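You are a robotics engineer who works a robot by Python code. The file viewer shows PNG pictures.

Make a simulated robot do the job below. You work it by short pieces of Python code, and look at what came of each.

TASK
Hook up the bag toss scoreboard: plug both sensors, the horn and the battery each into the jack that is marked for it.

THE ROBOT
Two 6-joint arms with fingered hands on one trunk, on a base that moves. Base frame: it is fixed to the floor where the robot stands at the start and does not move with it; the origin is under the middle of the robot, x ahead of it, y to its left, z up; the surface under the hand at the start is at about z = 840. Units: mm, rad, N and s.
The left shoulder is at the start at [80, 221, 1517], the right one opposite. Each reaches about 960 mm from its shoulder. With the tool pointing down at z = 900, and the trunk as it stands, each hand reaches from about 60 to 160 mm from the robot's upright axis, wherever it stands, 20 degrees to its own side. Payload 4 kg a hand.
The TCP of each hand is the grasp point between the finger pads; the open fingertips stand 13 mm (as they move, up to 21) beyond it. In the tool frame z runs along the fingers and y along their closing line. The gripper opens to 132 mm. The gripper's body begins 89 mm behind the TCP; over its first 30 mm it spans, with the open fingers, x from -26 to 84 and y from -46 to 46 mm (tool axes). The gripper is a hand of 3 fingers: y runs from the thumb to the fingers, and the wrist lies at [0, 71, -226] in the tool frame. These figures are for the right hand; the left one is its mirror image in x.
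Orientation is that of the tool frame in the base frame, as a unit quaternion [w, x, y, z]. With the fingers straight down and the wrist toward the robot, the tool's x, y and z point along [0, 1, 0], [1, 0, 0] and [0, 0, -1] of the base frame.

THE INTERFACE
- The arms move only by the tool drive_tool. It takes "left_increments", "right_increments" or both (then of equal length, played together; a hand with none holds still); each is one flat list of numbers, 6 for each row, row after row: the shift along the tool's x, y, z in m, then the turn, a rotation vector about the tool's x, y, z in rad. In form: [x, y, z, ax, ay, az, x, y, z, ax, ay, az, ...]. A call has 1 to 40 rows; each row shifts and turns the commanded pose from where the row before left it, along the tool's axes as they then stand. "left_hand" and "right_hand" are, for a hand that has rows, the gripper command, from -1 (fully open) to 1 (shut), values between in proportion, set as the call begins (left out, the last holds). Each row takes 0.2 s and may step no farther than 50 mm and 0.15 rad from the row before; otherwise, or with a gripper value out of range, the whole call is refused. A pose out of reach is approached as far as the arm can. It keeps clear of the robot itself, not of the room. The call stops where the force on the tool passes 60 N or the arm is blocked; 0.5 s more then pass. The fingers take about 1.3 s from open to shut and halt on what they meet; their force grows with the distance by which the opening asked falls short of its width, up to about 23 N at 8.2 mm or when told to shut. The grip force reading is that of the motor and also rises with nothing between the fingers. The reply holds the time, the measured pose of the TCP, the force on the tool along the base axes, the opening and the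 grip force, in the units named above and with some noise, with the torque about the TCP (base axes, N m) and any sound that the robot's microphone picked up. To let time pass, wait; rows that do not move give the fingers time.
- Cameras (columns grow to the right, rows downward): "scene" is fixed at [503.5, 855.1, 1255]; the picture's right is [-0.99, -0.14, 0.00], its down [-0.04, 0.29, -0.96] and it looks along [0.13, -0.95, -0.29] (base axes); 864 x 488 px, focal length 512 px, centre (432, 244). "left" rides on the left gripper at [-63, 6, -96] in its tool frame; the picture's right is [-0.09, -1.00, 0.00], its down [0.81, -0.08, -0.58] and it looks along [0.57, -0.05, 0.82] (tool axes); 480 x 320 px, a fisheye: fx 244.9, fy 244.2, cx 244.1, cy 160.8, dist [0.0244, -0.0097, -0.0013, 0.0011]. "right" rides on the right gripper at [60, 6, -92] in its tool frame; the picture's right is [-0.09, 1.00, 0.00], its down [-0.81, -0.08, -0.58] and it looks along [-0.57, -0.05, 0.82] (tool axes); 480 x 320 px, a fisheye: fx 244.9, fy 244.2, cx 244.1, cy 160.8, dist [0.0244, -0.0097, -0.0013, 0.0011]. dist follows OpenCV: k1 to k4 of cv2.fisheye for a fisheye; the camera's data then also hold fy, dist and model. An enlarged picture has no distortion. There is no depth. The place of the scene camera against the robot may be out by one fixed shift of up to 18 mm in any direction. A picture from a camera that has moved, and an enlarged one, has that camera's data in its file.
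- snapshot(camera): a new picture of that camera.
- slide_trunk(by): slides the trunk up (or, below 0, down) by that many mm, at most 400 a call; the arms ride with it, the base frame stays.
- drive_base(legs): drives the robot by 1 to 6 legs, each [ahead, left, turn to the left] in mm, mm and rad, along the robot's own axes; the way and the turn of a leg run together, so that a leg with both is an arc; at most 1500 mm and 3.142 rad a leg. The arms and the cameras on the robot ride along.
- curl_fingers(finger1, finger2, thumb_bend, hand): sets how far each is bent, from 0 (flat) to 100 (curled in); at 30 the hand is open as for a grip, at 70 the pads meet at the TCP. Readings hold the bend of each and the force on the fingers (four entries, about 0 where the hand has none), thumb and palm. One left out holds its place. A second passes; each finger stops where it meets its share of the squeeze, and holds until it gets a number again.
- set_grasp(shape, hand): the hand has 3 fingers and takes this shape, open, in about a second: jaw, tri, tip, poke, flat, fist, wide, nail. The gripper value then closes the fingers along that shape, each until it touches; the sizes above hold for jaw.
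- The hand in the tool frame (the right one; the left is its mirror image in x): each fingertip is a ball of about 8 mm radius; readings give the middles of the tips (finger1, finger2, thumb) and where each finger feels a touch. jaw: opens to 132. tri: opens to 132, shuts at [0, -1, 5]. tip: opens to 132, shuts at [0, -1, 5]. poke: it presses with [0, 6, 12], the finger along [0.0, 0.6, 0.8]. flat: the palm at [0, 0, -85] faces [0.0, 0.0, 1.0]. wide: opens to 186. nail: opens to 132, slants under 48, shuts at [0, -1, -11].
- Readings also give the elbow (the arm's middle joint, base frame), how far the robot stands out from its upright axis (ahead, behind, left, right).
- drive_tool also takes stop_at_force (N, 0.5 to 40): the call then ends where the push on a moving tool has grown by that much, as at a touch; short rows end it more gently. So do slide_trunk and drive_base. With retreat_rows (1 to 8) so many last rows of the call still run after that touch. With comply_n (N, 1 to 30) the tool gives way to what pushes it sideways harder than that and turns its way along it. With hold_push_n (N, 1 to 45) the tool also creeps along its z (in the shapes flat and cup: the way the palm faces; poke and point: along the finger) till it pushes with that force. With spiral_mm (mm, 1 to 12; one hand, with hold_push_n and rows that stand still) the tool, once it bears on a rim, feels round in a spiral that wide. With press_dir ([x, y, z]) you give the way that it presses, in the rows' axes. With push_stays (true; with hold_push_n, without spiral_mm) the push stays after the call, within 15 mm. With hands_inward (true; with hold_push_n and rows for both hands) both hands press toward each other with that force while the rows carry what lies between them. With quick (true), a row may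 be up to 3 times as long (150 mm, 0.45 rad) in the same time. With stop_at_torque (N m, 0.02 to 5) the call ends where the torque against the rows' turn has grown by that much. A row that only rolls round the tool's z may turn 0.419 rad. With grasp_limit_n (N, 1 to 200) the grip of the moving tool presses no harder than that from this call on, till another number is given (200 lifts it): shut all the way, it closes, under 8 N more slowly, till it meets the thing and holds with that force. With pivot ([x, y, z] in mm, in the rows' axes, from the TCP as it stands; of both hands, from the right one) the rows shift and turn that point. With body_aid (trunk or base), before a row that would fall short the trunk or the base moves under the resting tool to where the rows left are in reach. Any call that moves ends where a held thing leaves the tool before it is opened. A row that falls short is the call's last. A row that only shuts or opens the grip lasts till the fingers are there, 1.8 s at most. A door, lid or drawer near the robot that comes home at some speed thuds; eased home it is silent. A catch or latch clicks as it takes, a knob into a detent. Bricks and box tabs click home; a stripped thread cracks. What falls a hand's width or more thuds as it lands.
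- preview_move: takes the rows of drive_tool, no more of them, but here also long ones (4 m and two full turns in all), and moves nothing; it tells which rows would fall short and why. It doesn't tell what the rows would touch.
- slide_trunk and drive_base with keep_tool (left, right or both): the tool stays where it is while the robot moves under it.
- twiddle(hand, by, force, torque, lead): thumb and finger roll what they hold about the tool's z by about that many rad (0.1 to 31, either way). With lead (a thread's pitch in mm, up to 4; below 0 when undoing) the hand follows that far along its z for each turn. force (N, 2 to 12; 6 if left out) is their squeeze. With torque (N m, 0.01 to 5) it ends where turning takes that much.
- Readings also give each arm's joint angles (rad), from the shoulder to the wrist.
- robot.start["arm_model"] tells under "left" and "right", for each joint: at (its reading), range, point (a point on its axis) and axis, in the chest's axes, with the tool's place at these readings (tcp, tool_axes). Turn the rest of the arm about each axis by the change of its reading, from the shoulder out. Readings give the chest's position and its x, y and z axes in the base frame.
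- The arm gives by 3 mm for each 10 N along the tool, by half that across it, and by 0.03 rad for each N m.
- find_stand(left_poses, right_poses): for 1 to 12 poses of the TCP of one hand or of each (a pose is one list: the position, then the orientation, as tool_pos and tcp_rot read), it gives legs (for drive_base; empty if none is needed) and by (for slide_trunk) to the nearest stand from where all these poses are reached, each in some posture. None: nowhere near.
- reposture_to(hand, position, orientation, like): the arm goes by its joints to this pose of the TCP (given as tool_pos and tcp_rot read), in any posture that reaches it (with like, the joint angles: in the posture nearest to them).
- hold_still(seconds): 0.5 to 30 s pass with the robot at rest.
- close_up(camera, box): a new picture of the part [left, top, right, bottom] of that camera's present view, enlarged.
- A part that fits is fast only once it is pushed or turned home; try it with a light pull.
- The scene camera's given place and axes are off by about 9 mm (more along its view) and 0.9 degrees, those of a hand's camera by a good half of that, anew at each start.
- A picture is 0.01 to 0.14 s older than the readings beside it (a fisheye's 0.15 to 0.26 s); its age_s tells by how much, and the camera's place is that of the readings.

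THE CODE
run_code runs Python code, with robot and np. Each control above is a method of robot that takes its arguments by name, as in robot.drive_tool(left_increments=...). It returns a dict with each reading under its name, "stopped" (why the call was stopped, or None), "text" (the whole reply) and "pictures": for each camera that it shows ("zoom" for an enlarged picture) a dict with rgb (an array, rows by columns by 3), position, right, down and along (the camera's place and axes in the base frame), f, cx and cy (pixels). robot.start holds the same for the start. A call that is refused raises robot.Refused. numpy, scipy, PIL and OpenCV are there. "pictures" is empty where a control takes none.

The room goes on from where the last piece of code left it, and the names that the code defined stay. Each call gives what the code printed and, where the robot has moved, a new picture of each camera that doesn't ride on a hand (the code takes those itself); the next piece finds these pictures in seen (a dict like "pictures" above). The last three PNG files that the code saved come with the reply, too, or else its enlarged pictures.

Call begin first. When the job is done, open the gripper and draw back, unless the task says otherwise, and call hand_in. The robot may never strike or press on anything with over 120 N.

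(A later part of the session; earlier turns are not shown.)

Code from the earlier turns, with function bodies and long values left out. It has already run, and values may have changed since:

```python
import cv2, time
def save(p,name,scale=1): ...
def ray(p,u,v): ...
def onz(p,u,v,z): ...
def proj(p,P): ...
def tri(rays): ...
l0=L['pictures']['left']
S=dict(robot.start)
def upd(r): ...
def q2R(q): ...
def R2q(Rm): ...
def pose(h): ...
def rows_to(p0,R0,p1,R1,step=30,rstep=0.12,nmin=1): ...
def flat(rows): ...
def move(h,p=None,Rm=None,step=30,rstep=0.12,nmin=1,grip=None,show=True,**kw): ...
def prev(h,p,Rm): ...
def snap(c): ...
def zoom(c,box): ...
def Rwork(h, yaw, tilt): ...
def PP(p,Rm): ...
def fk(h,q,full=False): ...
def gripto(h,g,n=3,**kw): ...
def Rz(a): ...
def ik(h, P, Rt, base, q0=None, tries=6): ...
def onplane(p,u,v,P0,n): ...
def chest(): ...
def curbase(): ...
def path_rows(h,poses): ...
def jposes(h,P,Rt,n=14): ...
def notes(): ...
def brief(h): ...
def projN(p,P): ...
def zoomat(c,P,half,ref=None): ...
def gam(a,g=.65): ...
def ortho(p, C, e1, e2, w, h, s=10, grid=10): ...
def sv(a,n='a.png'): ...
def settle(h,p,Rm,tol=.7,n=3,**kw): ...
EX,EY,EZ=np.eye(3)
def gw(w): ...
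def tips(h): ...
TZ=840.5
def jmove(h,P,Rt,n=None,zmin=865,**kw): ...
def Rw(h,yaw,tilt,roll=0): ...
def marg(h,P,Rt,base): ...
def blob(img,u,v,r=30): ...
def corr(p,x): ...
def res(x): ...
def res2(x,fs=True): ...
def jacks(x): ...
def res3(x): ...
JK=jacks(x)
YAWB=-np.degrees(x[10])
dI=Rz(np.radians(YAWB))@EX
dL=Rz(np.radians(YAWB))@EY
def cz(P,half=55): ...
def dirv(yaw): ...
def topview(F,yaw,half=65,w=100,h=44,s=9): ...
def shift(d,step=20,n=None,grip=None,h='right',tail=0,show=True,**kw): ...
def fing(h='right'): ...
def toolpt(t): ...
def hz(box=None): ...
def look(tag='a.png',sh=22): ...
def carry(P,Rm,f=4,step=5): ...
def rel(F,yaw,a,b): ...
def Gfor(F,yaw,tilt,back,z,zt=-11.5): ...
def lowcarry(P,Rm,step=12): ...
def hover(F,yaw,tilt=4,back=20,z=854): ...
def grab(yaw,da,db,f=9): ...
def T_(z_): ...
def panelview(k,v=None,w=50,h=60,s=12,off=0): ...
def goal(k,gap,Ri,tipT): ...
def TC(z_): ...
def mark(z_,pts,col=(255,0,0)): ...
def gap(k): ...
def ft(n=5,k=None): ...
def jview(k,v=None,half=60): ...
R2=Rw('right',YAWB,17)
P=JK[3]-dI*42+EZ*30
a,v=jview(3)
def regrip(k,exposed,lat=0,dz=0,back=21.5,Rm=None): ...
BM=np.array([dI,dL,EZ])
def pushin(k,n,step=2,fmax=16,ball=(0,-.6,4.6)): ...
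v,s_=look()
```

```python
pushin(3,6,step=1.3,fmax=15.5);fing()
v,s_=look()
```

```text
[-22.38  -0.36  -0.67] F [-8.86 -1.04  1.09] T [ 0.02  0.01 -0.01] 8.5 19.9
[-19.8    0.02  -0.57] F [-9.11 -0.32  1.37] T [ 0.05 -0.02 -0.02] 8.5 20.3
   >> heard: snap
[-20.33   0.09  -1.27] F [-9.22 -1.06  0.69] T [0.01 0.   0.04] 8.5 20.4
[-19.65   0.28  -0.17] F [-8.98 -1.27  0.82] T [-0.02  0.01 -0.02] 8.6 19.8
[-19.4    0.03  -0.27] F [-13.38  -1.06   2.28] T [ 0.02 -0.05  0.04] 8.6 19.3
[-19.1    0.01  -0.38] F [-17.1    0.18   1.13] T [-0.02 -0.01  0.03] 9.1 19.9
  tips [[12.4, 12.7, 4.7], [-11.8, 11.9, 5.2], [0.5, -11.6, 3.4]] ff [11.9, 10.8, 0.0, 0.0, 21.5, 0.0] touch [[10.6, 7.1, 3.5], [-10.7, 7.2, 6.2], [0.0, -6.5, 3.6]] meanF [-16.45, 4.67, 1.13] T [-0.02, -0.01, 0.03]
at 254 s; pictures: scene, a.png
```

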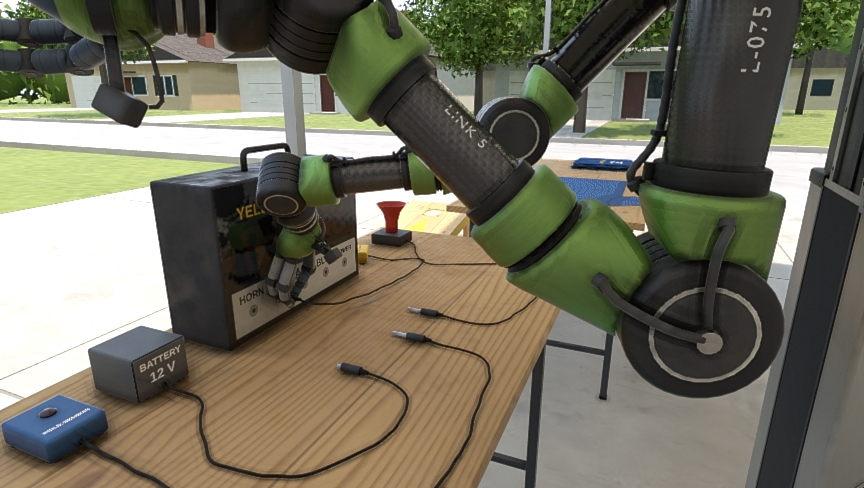

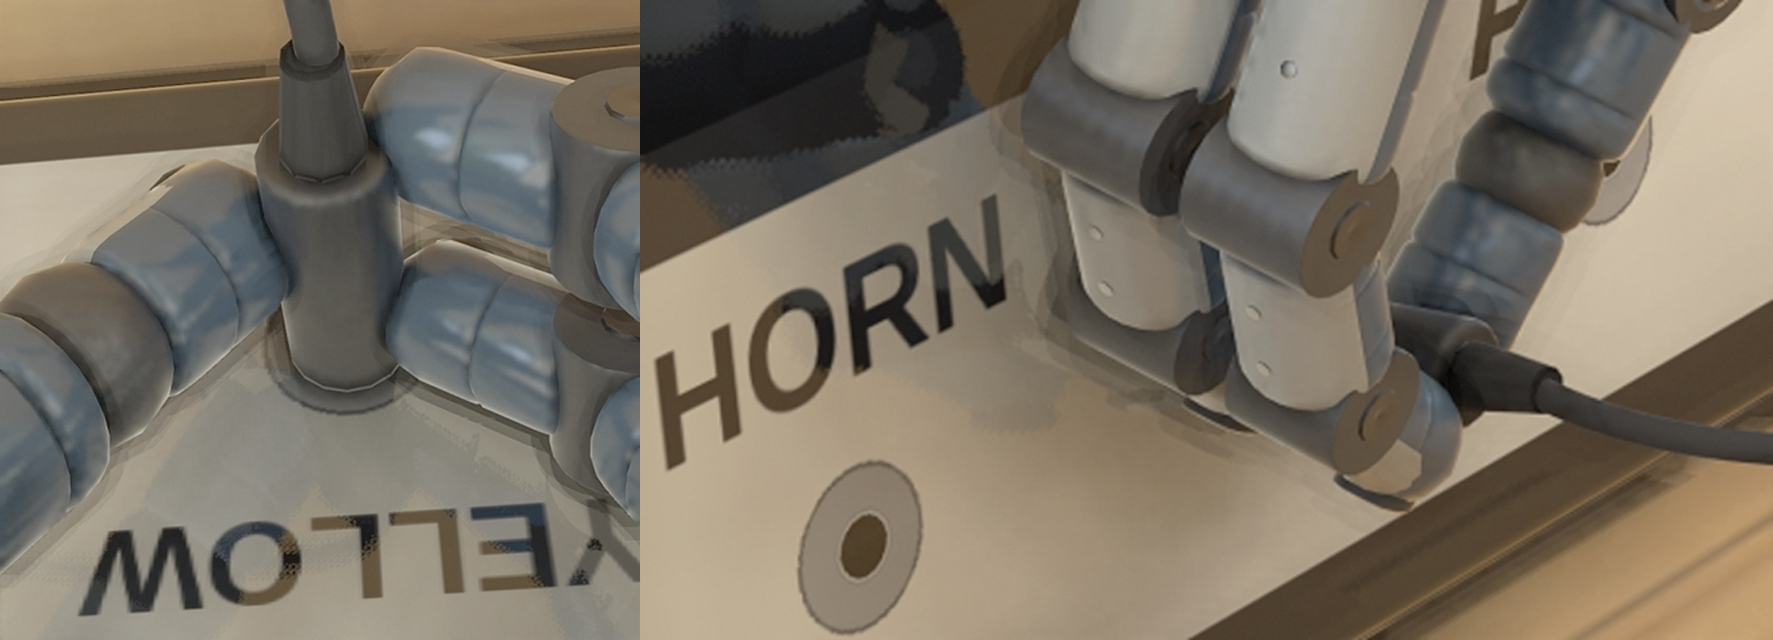

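```python
def ease(k,target=2.5,n=8,ball=(0,-.6,4.6)):
    for i in range(n):
        F=BM@np.array(S['right_mean force'])
        if F[0]>target-1:break
        d=float(np.clip((target-F[0])/5,.6,2))
        shift(-dI*d,n=1,tail=3,show=False);print('ease',BM@(toolpt(ball)-JK[k]),BM@np.array(S['right_mean force']));notes()
ease(3)
shift(dI*.8,n=1,show=False)
gripto('right',gw(32),5)
shift(-dI*14+EZ*45,step=8);shift(-dI*50+EZ*10,step=15)
s_=zoomat('scene',JK[3]-dI*20,20);sv(gam(s_['rgb'],.8))
```

```text
ease [-19.27  -0.03  -0.27] [-12.96   0.75   0.24]
ease [-19.5    0.11  -0.17] [-9.64 -0.24  0.14]
ease [-19.83   0.22   0.04] [-4.65 -0.43 -1.22]
ease [-19.92   0.19   0.34] [-2.03 -0.78 -2.22]
ease [-19.35  -0.38   0.74] [ 0.39 -0.26 -3.13]
ease [-19.49  -0.21   0.64] [ 2.08 -1.36 -1.16]
right t 263.5 pos [862.1  56.1 942.6] x [-0.92  0.25 -0.29] z [ 0.28 -0.08 -0.96] F [-0.1, 1.2, 0.3] w 32.9 gf 0.0 stop None
right t 264.8 pos [812.9  69.6 952.7] x [-0.92  0.25 -0.29] z [ 0.28 -0.08 -0.95] F [0.2, -0.2, -0.3] w 32.9 gf 0.0 stop None
at 265 s; pictures: scene, a.png
```

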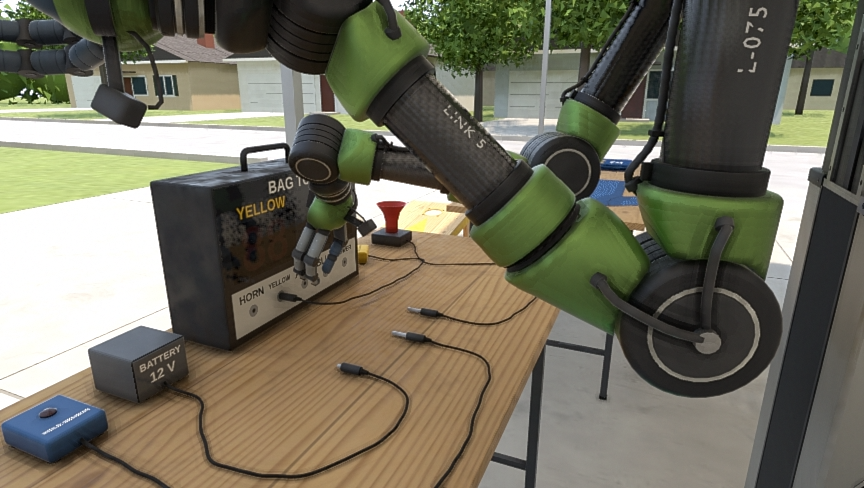

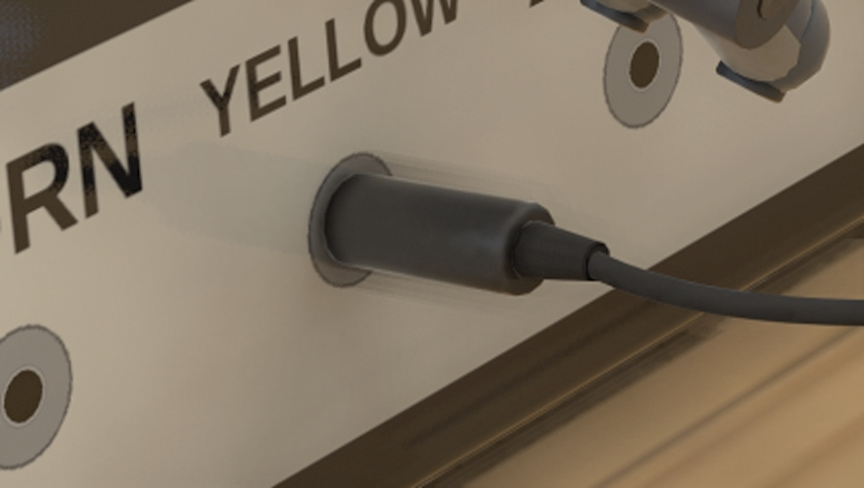

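```python
# calibrate the scene camera on the jacks
sz=zoom('scene',[235,245,365,325]);so=[]
for k in(0,1,2,4):
    u,v=proj(sz,JK[k]);so.append((k,u,v))
im=gam(sz['rgb']).copy()
for k,u,v in so:cv2.drawMarker(im,(int(u),int(v)),(255,0,0),cv2.MARKER_CROSS,12,1)
sv(im,'b.png')
sc=snap('scene')
m1=ortho(sc,[720,0,TZ+2],-EY,EX,1200,700,1,grid=100)
m2=ortho(l0,[720,0,TZ+2],-EY,EX,1200,700,1,grid=100)
sv(np.vstack([m1,m2[:, :]]))
```

```text
at 265 s; pictures: b.png, a.png
```

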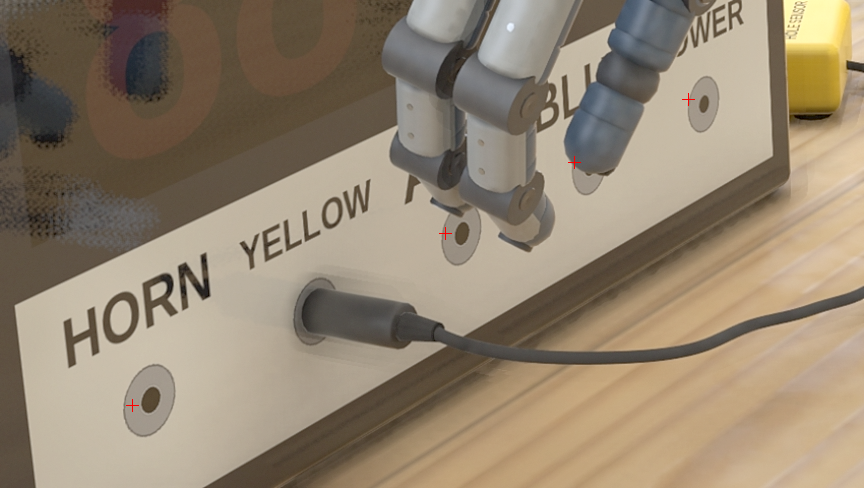

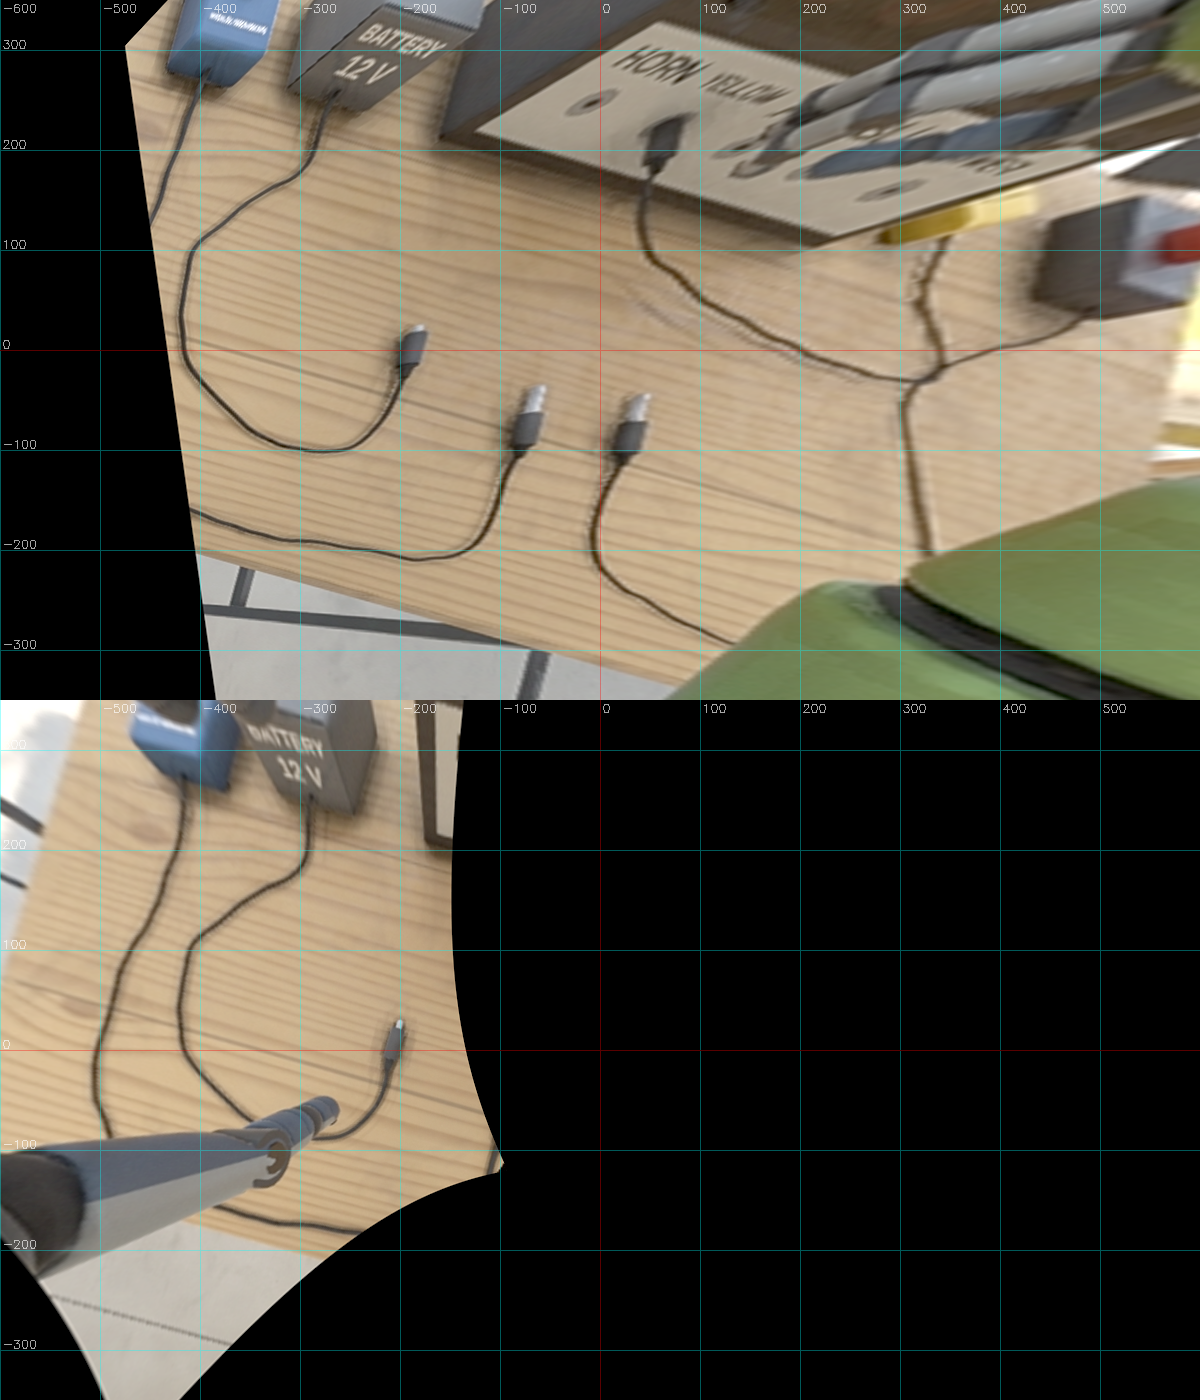

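```python
upd(robot.set_grasp(shape='nail',hand='right'))
Fb=np.array([661,79,TZ+7]);yb=-13
r=jmove('right',Gfor(Fb,yb,4,20,876),Rw('right',yb,4),right_hand=gw(28))
upd(robot.hold_still(seconds=.6))
a,v=topview(Fb,yb,70,110,70,9);sv(a,'c.png');print(S['right_joint angles'])
```

```text
right t 268.7 pos [642.9  83.  874.7] x [-0.97  0.22 -0.07] z [ 0.07 -0.02 -1.  ] F [0.5, -0.1, -1.0] w 27.6 gf 0.0 stop None
[-0.517, 0.047, 0.0, 1.637, -0.691, -1.902, -1.234]
at 269 s; pictures: scene, c.png
```

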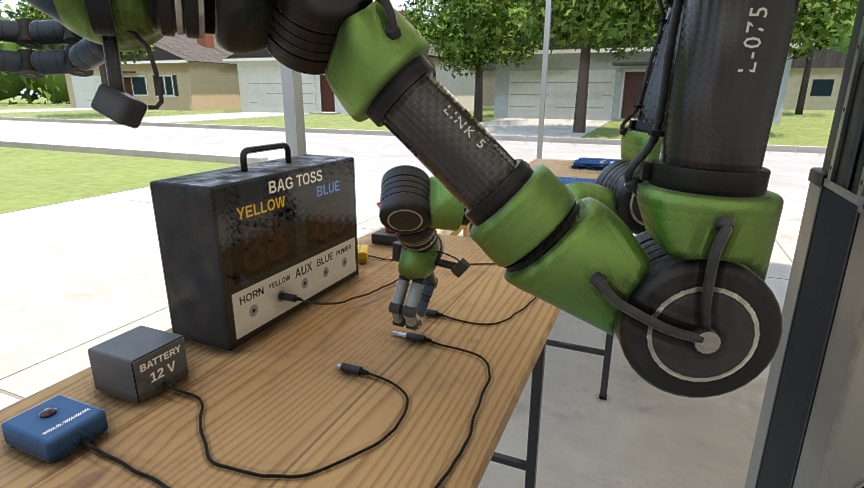

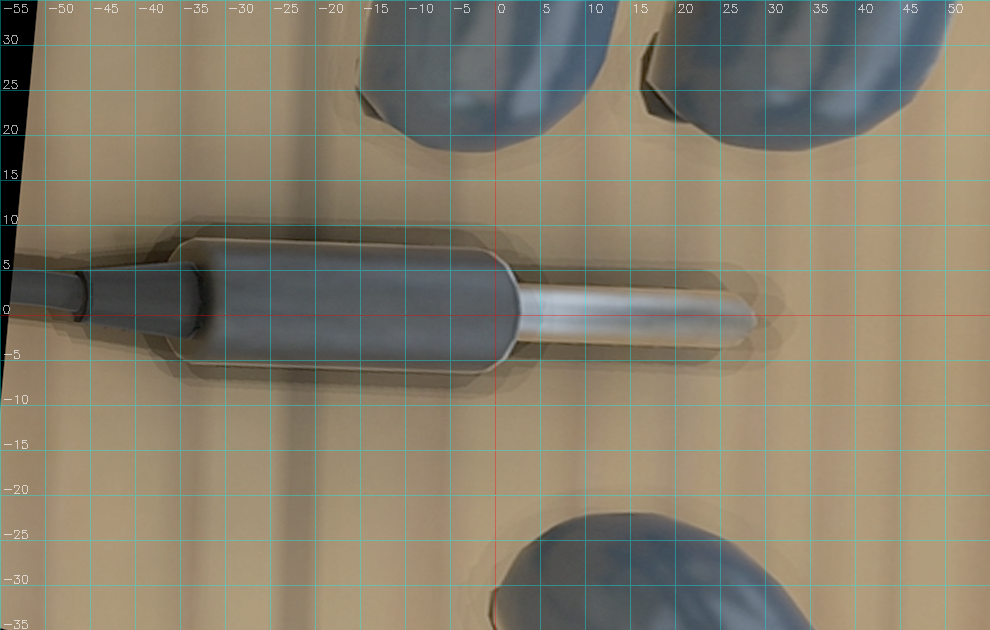

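```python
Fb=rel(Fb,yb,-1.5,.4);yb=-15
hover(Fb,yb,tilt=4.5)
```

```text
right t 271.7 pos [641.2  85.2 854.4] x [-0.96  0.26 -0.08] z [ 0.08 -0.02 -1.  ] F [-0.5, 0.0, -0.1] w 26.3 gf 0.1 stop None
TCP rel -19.216963400949457 0.5167159442084532 yaw -15.164411851305747
at 272 s; pictures: scene, c.png
```

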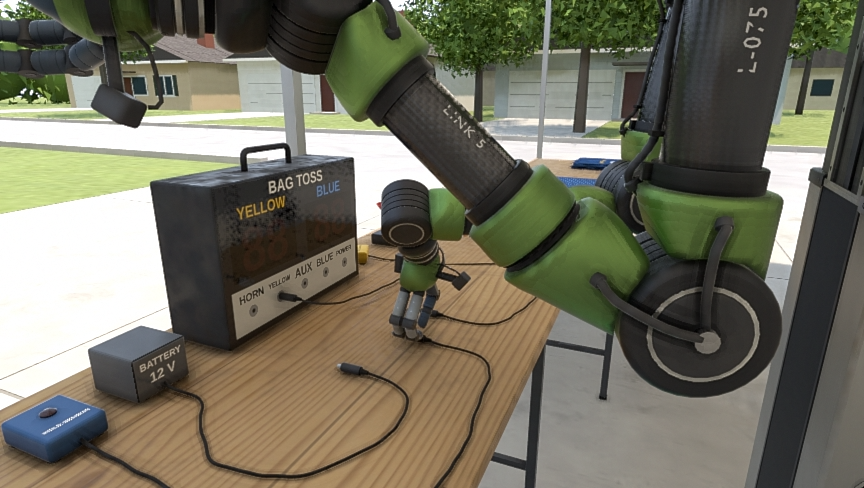

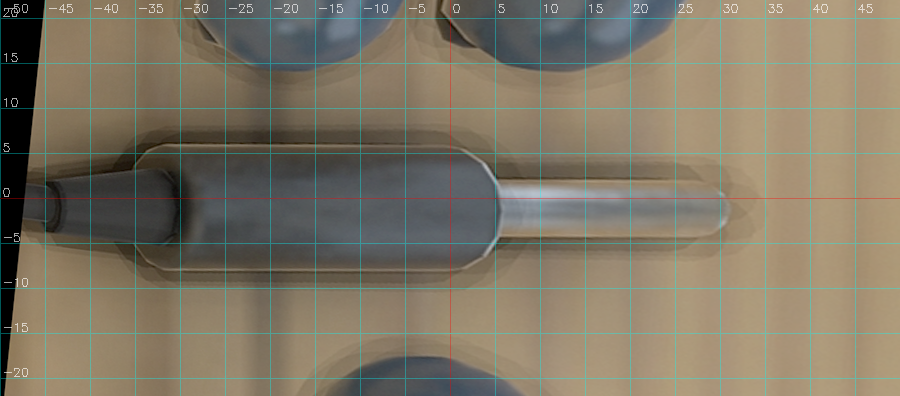

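```python
BOX=[185,125,305,245]
g0=grab(yb,.8,-.8)
tipT=np.array([-49.2,-1.5,-5.3])
shift([0,0,12],step=4)
ga=hz()
Ri=Rw('right',YAWB,5.2)
def runpath(ps,step=16,rstep=.08):
    p0,R0=pose('right');rows=[]
    for p,Rm in ps:
        rows+=rows_to(p0,R0,np.array(p,float),Rm,step,rstep);p0,R0=np.array(p,float),Rm
    assert len(rows)<=40,len(rows)
    r=upd(robot.drive_tool(right_increments=flat(rows)));brief('right');return r
if S['right_gripper_width']>8:
    r=runpath([([695,25,862],Ri),([728,-40,886],Ri),(goal(1,16,Ri,tipT),Ri)])
    if not r['stopped']:
        upd(robot.hold_still(seconds=.5));move('right',goal(1,6,Ri,tipT),Ri,nmin=2);upd(robot.hold_still(seconds=.5))
fing();g1=hz()
sv(cv2.resize(np.hstack([mark(g0,[tipT]),mark(g1,[tipT,tipT+Ri.T@dI*6])]),None,fx=1.8,fy=1.8,interpolation=cv2.INTER_CUBIC));print(BM@(toolpt(tipT)-JK[1]))
```

```text
right t 275.2 pos [642.3  84.5 839.7] x [-0.96  0.26 -0.08] z [ 0.08 -0.02 -1.  ] F [0.4, 0.4, 0.9] w 26.3 gf 0.1 stop stopped in row 10 (right hand): the force on the tool changed by as much as was asked; the commanded pose now lies on the row's line, as far along as the tool got
   >> stopped in row 10 (right hand): the force on the tool changed by as much as was asked; the commanded pose now lies on the row's line, as far along as the tool got
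right t 277.8 pos [641.5  86.1 837.5] x [-0.96  0.26 -0.08] z [ 0.08 -0.02 -1.  ] F [0.4, -0.2, 2.3] w 10.5 gf 9.0 stop None
  tips [[12.8, 12.3, -11.4], [-12.1, 12.8, -11.7], [0.0, -12.6, -12.8]] ff [3.9, 3.6, 0.0, 0.1, 8.0, 0.0] touch [[11.8, 6.8, -10.7], [-11.2, 7.1, -10.4], [0.2, -6.3, -10.7]] meanF [-0.35, -0.45, 2.89] T [0.01, 0.0, -0.03]
right t 278.8 pos [642.3  85.3 848.9] x [-0.96  0.26 -0.08] z [ 0.08 -0.02 -1.  ] F [0.9, 0.3, -0.4] w 10.5 gf 8.8 stop None
right t 282.5 pos [796.4 -70.  883.2] x [-0.96  0.26 -0.1 ] z [ 0.09 -0.03 -0.99] F [-0.1, -0.2, -0.3] w 10.5 gf 9.2 stop None
right t 284.0 pos [808.1 -74.4 880.7] x [-0.96  0.26 -0.09] z [ 0.09 -0.02 -1.  ] F [0.4, 0.1, 0.2] w 10.4 gf 9.2 stop None
  tips [[12.2, 12.0, -12.3], [-12.3, 11.2, -12.3], [0.4, -12.7, -12.4]] ff [3.1, 3.1, 0.1, 0.1, 6.5, 0.0] touch [[11.7, 5.9, -11.0], [-11.7, 6.0, -8.7], [0.1, -6.4, -10.2]] meanF [-0.45, 0.02, 0.25] T [-0.01, -0.01, 0.03]
[-4.6  -0.95 -1.86]
at 285 s; pictures: scene, a.png
```

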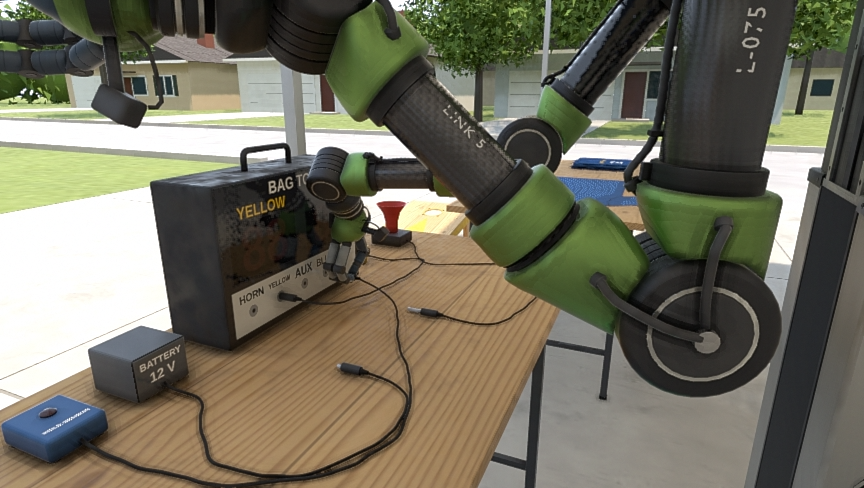

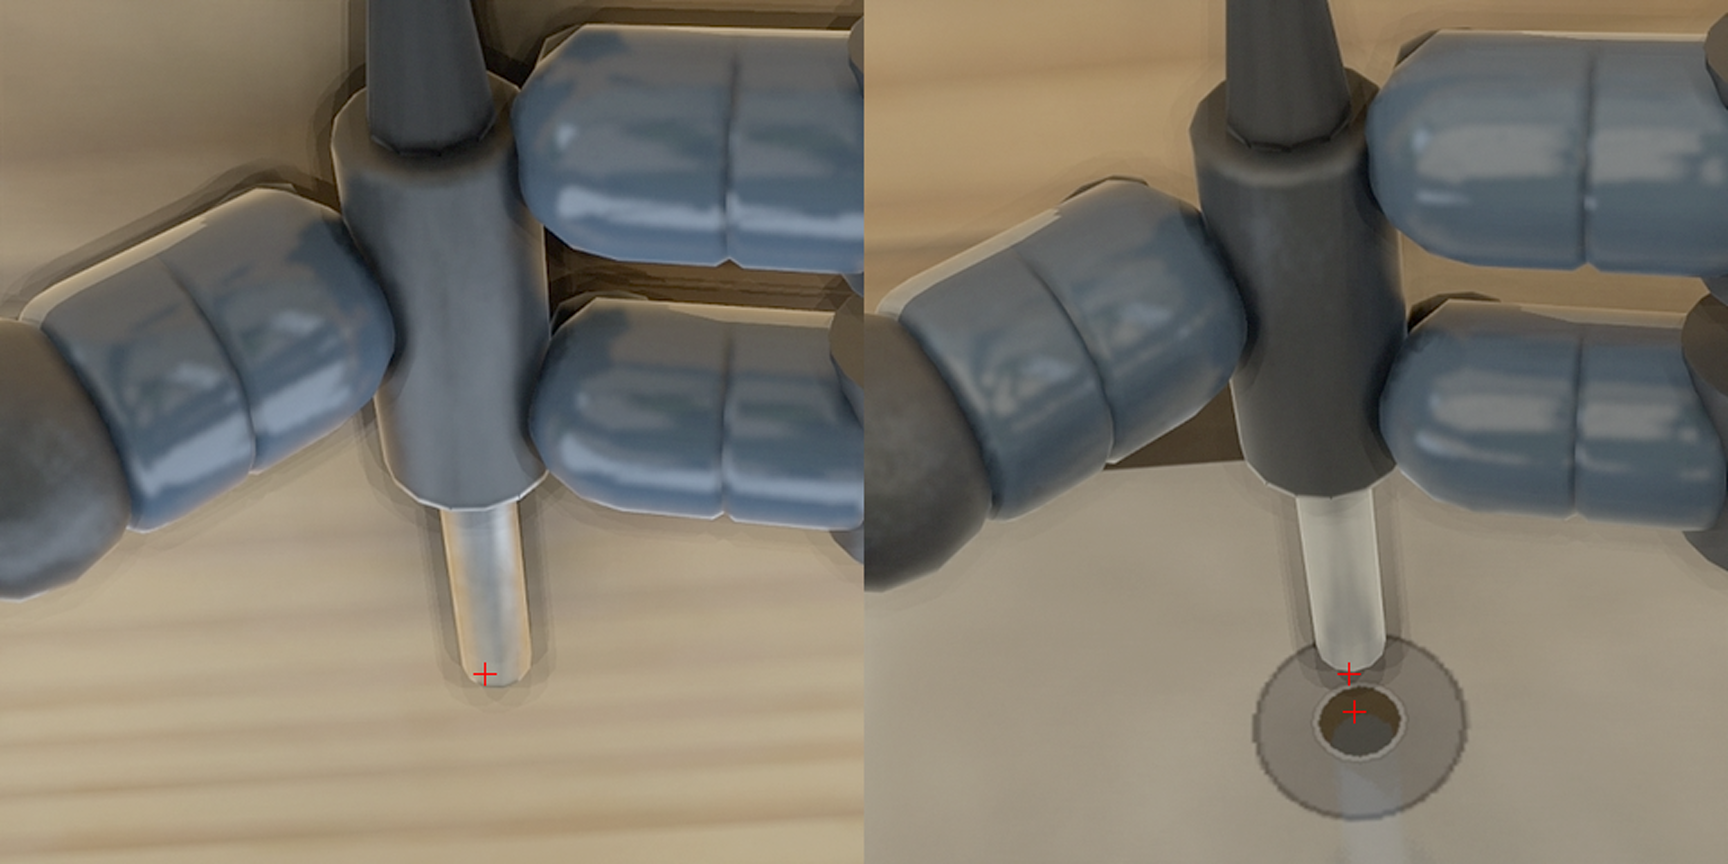

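```python
def nudge(d,pitch=0,yaw=0,n=2,tail=3,**kw):
    # d=(in,left,up) mm; pitch>0 lifts the tip; about the TCP
    p0,R0=pose('right');rv=R0.T@(-dL*np.radians(pitch)+EZ*np.radians(yaw))
    rows=[list(R0.T@(BM.T@np.array(d,float))/n/1000)+list(rv/n)]*n+[[0]*6]*tail
    r=upd(robot.drive_tool(right_increments=flat(rows),**kw));brief('right');return r
def aim(k,box=[212,160,292,240]):
    g=hz(box);print(BM@(toolpt(tipT)-JK[k]),S['right_gripper_width']);sv(cv2.resize(mark(g,[tipT,tipT+pose('right')[1].T@dI*4]),None,fx=2,fy=2,interpolation=cv2.INTER_CUBIC));return g
nudge([2,.4,2.6],pitch=1.6)
g=aim(1)
```

```text
right t 285.6 pos [809.2 -72.8 882.6] x [-0.96  0.26 -0.11] z [ 0.11 -0.02 -0.99] F [0.1, 0.1, -0.3] w 9.7 gf 9.0 stop None
[-4.25  0.73  1.29] 9.7
at 286 s; pictures: scene, a.png
```

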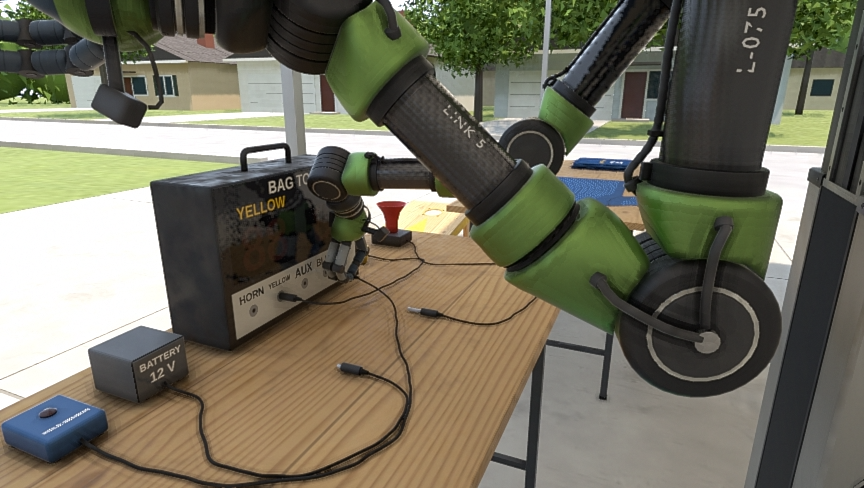

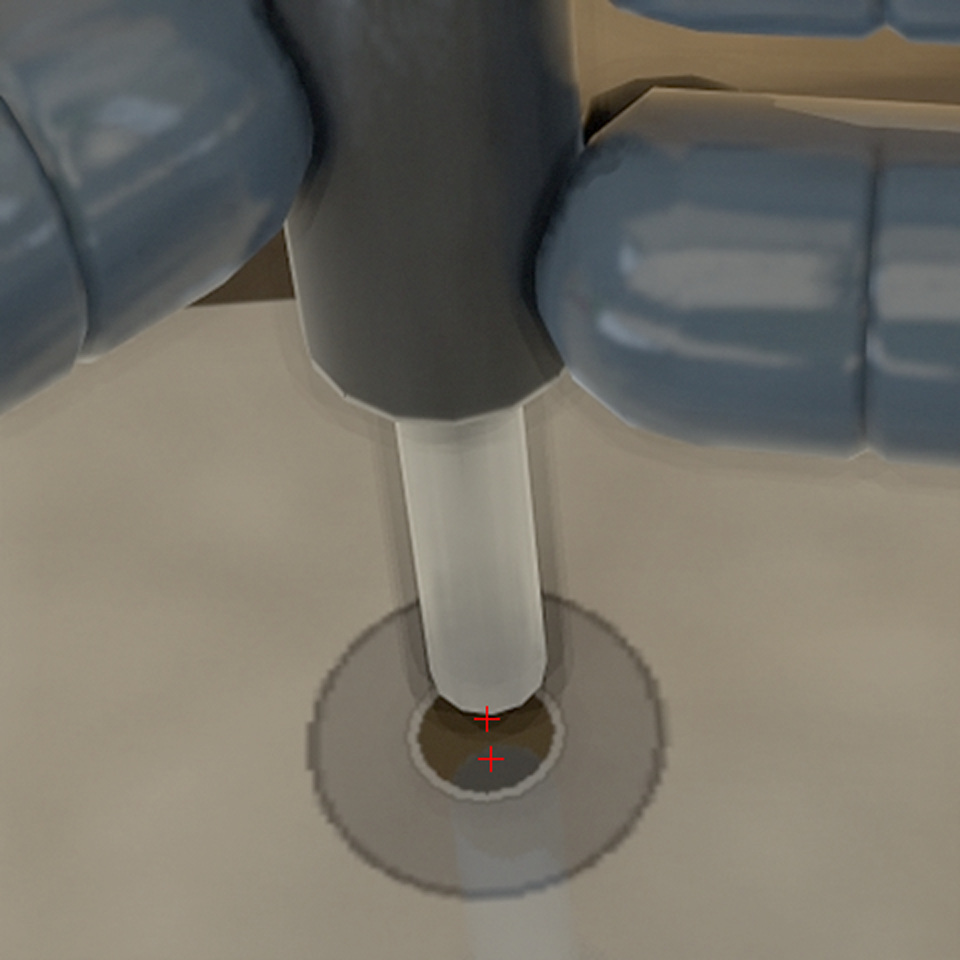

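```python
def feed(k,d,depth=14.5):
    nudge([1,d[0],d[1]],n=1,tail=0)
    r=shift(dI*12,step=1.5,stop_at_force=3);g=gap(k);print('gap',g)
    if g>-4:return False
    gripto('right',1,2,grasp_limit_n=20)
    for i in range(8):
        pushin(k,1,step=2.2,ball=tipT)
        if gap(k)<-depth or S['stopped'] or (BM@np.array(S['right_mean force']))[0]<-14:break
    return True
print(feed(1,(-.3,.7)));fing()
v,s_=look()
```

```text
right t 286.2 pos [810.4 -73.  884.5] x [-0.96  0.26 -0.11] z [ 0.11 -0.02 -0.99] F [0.5, 0.1, 0.3] w 9.4 gf 8.9 stop None
right t 288.3 pos [822.5 -76.  884.6] x [-0.96  0.26 -0.11] z [ 0.11 -0.02 -0.99] F [-1.4, -0.1, -0.6] w 9.3 gf 8.7 stop None
gap -9.440527451617386
[11.27 -0.63  3.5 ] F [-2.72  0.29 -0.59] T [-0.01 -0.   -0.02] 8.7 19.9
[13.93  0.61  3.1 ] F [-4.    0.45 -0.73] T [-0.02 -0.01  0.02] 8.9 19.9
[14.96  0.27  3.8 ] F [-4.57  0.07 -0.75] T [-0.02 -0.03  0.03] 8.9 19.3
True
  tips [[12.3, 13.1, -12.0], [-12.3, 12.7, -10.4], [0.4, -12.4, -12.8]] ff [8.2, 8.8, 0.0, 0.1, 17.2, 0.1] touch [[12.4, 6.7, -9.6], [-13.0, 6.5, -6.6], [0.1, -6.1, -11.2]] meanF [-4.39, 1.27, -0.75] T [-0.03, -0.02, 0.03]
at 292 s; pictures: scene, a.png
```

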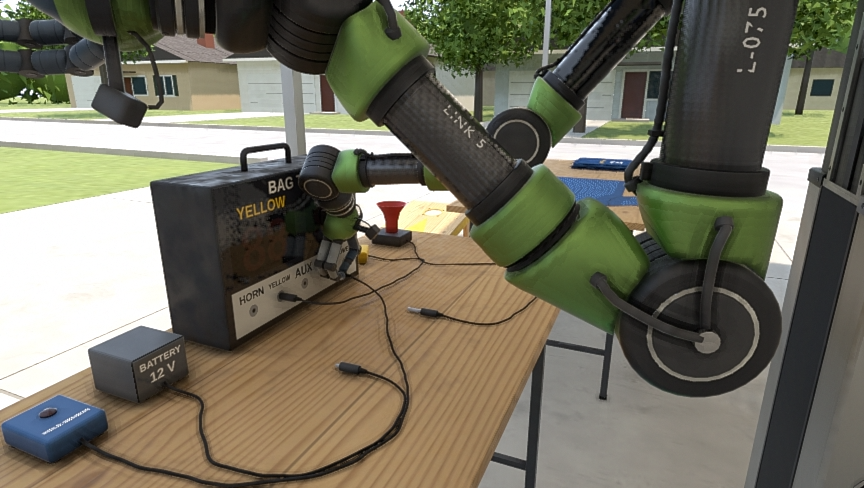

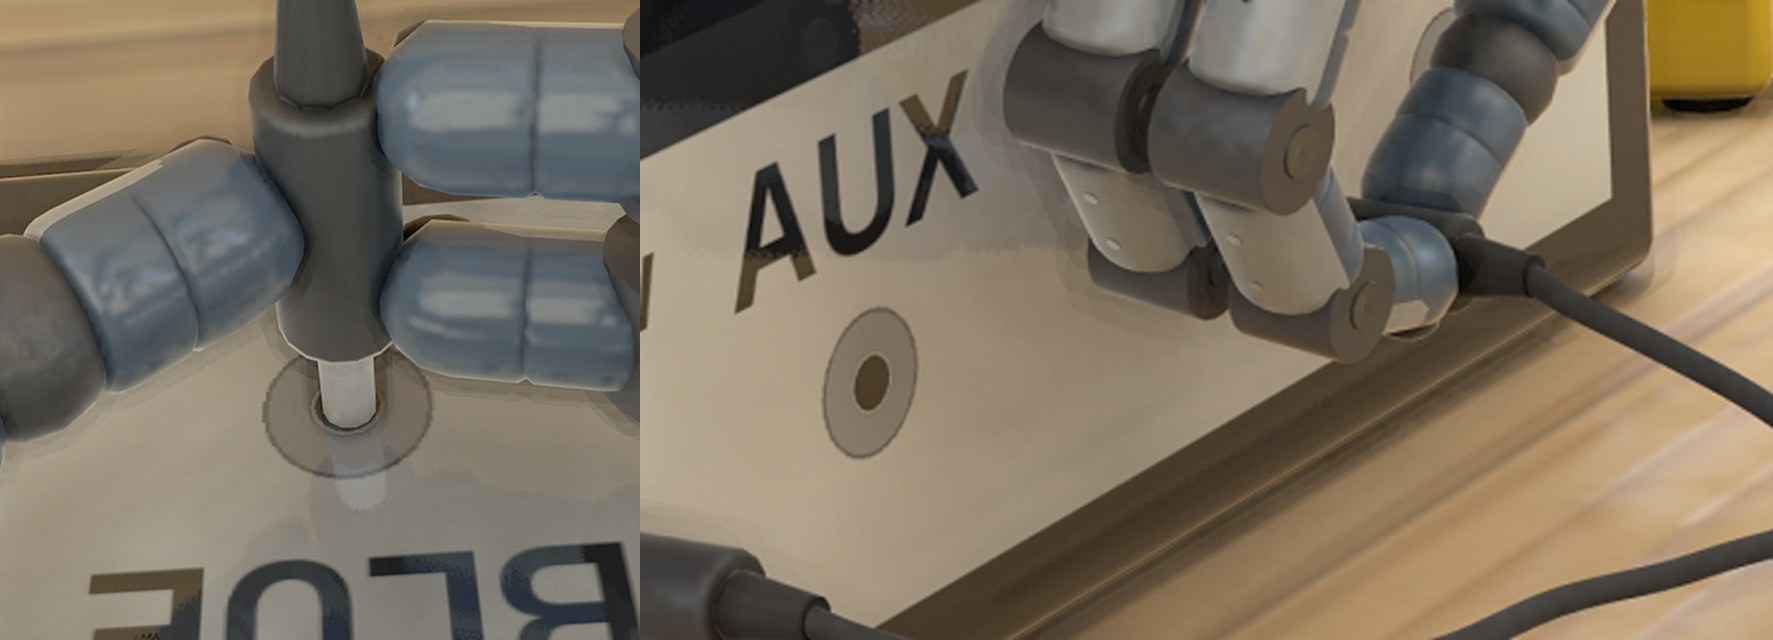

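```python
pushin(1,1,step=2.2,ball=tipT)
def letgo_and_lean(k):
    shift(-dI*1.2,n=2,show=False)
    gripto('right',gw(30),5)
    shift(-dI*3+EZ*30,step=8,show=False)
    upd(robot.set_grasp(shape='jaw',hand='right'))
    gripto('right',gw(30),6)
    move('right',JK[k]-dI*42+EZ*30,R2,nmin=4);upd(robot.hold_still(seconds=.6))
    a,v=jview(k);sv(a,'c.png')
    s_=zoomat('scene',JK[k]-dI*25,24);sv(gam(s_['rgb'],.8))
letgo_and_lean(1)
```

```text
[18.25  0.75  3.1 ] F [-3.45  0.17 -0.92] T [-0.04 -0.05  0.  ] 8.6 19.9
right t 303.1 pos [818.8 -78.8 922.6] x [-0.92  0.26 -0.3 ] z [ 0.29 -0.09 -0.95] F [1.2, 0.0, 0.3] w 29.8 gf 0.1 stop None
at 304 s; pictures: scene, c.png, a.png
```

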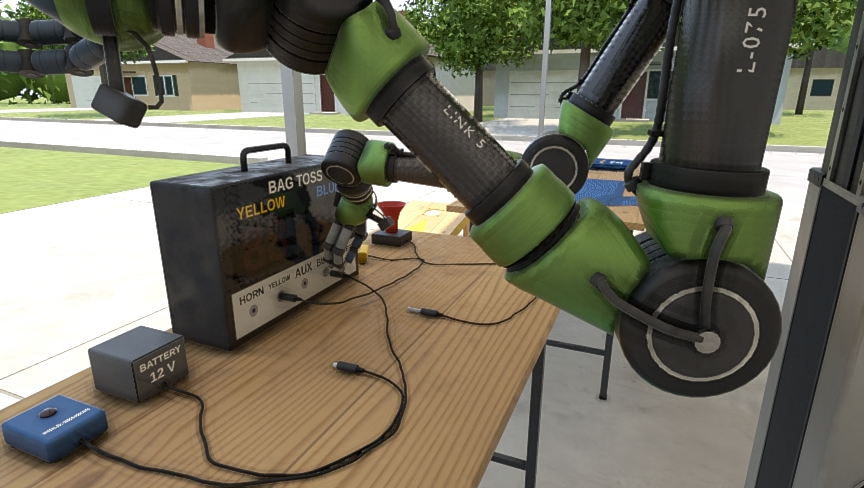

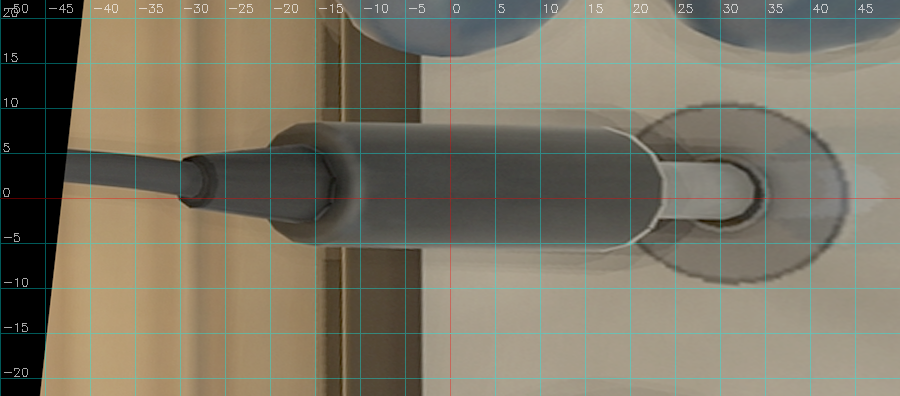

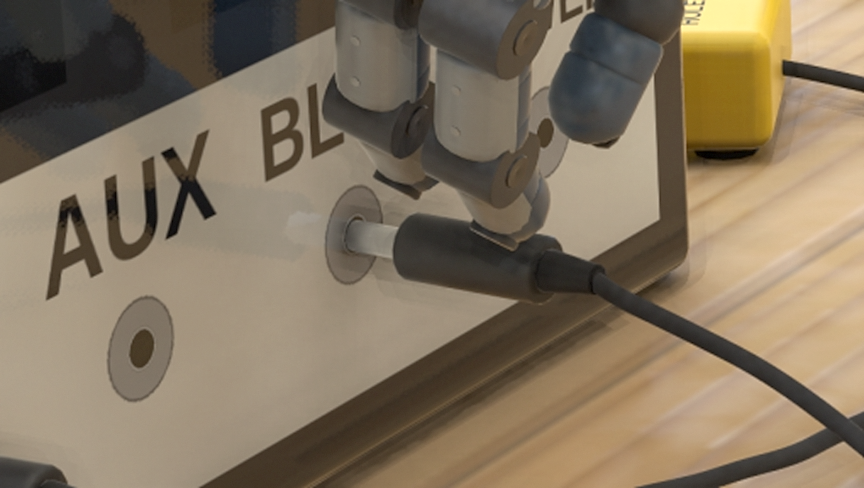

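```python
regrip(1,13.2,lat=.8)
```

```text
ball centre rel [-34.49   1.36  -0.87]
right t 305.8 pos [825.3 -77.3 895.6] x [-0.92  0.25 -0.29] z [ 0.28 -0.07 -0.96] F [-0.2, 0.5, -0.4] w 27.6 gf 0.0 stop None
at 306 s; pictures: scene, c.png
```

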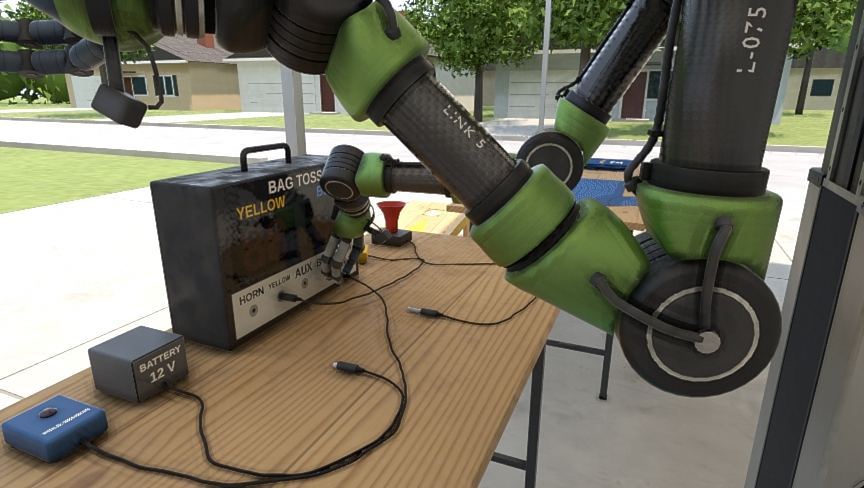

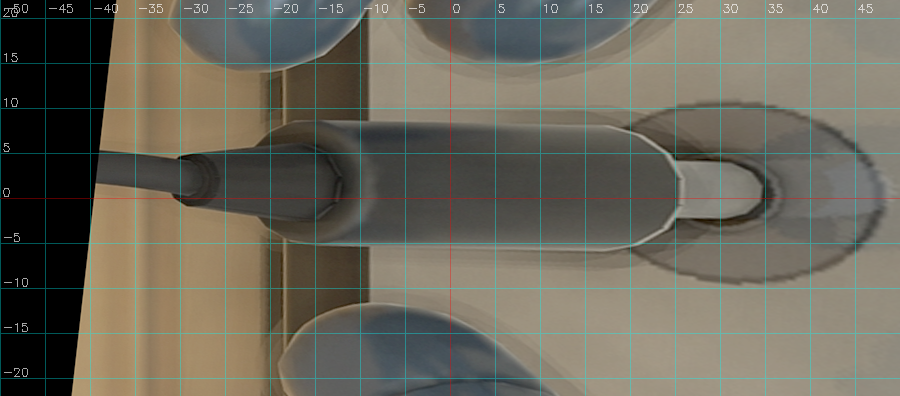

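```python
shift(EZ*.8,n=1,show=False)
gripto('right',1,4,grasp_limit_n=20);upd(robot.hold_still(seconds=.5));fing()
def home(k,fmax=14.5,ball=(0,-.6,4.6)):
    for i in range(16):
        d=(JK[k]-toolpt(ball))@dI
        pushin(k,1,step=2 if d>23.5 else 1.2,ball=ball)
        if S['stopped'] or (BM@np.array(S['right_mean force']))[0]<-fmax or d<17.5:break
home(1);fing()
BOX=[185,105,305,225];v,s_=look()
```

```text
tips [[12.1, 12.7, 5.3], [-12.2, 11.2, 5.0], [-0.3, -11.8, 4.0]] ff [9.6, 11.1, 0.1, 0.1, 20.5, 0.0] touch [[10.3, 8.1, 4.0], [-10.8, 7.1, 6.9], [-0.7, -5.7, 4.3]] meanF [0.62, 0.18, -0.26] T [0.01, 0.02, 0.0]
[-34.39   1.38   1.03] F [-2.01 -0.63  0.15] T [-0.02  0.03 -0.01] 8.7 19.9
[-32.13   1.38   0.52] F [-4.94 -0.43  0.15] T [-0.02  0.    0.01] 8.7 19.8
[-32.42   1.3   -0.48] F [-8.16 -0.4   0.4 ] T [0.02 0.03 0.01] 8.8 20.1
[-32.14   0.65  -0.68] F [-10.49  -0.91   1.39] T [ 0.01 -0.01  0.03] 9.1 20.4
[-28.85   1.14   0.72] F [-12.04   0.04   0.59] T [-0.01  0.02  0.03] 9.0 20.9
[-27.1    0.78   0.22] F [-10.04  -0.85   0.45] T [0.01 0.05 0.04] 9.0 19.9
[-24.55   0.55  -0.08] F [-10.17  -0.69   0.4 ] T [ 0.03 -0.03  0.02] 9.0 20.5
[-22.56   0.47  -0.48] F [-9.66 -0.14  0.51] T [0.04 0.02 0.02] 9.0 19.6
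[-21.31   1.22  -0.38] F [-9.8  -0.38 -0.18] T [0.02 0.05 0.04] 9.0 20.0
   >> heard: snap
[-19.68   0.94  -0.18] F [-9.62 -0.86  0.41] T [0.   0.02 0.03] 9.0 19.8
[-19.3    1.04  -0.38] F [-11.73  -1.19   1.32] T [ 0.    0.02 -0.02] 9.0 20.3
[-19.12   0.77  -0.28] F [-13.16  -0.14   0.5 ] T [-0.    0.05  0.02] 9.0 20.1
[-19.11   0.67   0.82] F [-17.82   0.47   0.95] T [0.03 0.04 0.04] 9.1 20.0
  tips [[12.1, 12.7, 5.3], [-12.1, 11.7, 5.2], [0.0, -11.6, 2.9]] ff [10.5, 12.4, 0.0, 0.1, 22.1, 0.1] touch [[10.7, 6.5, 2.7], [-10.8, 7.1, 6.2], [-0.5, -7.3, 4.6]] meanF [-17.07, 5.14, 0.95] T [0.04, 0.03, 0.04]
at 324 s; pictures: scene, a.png
```

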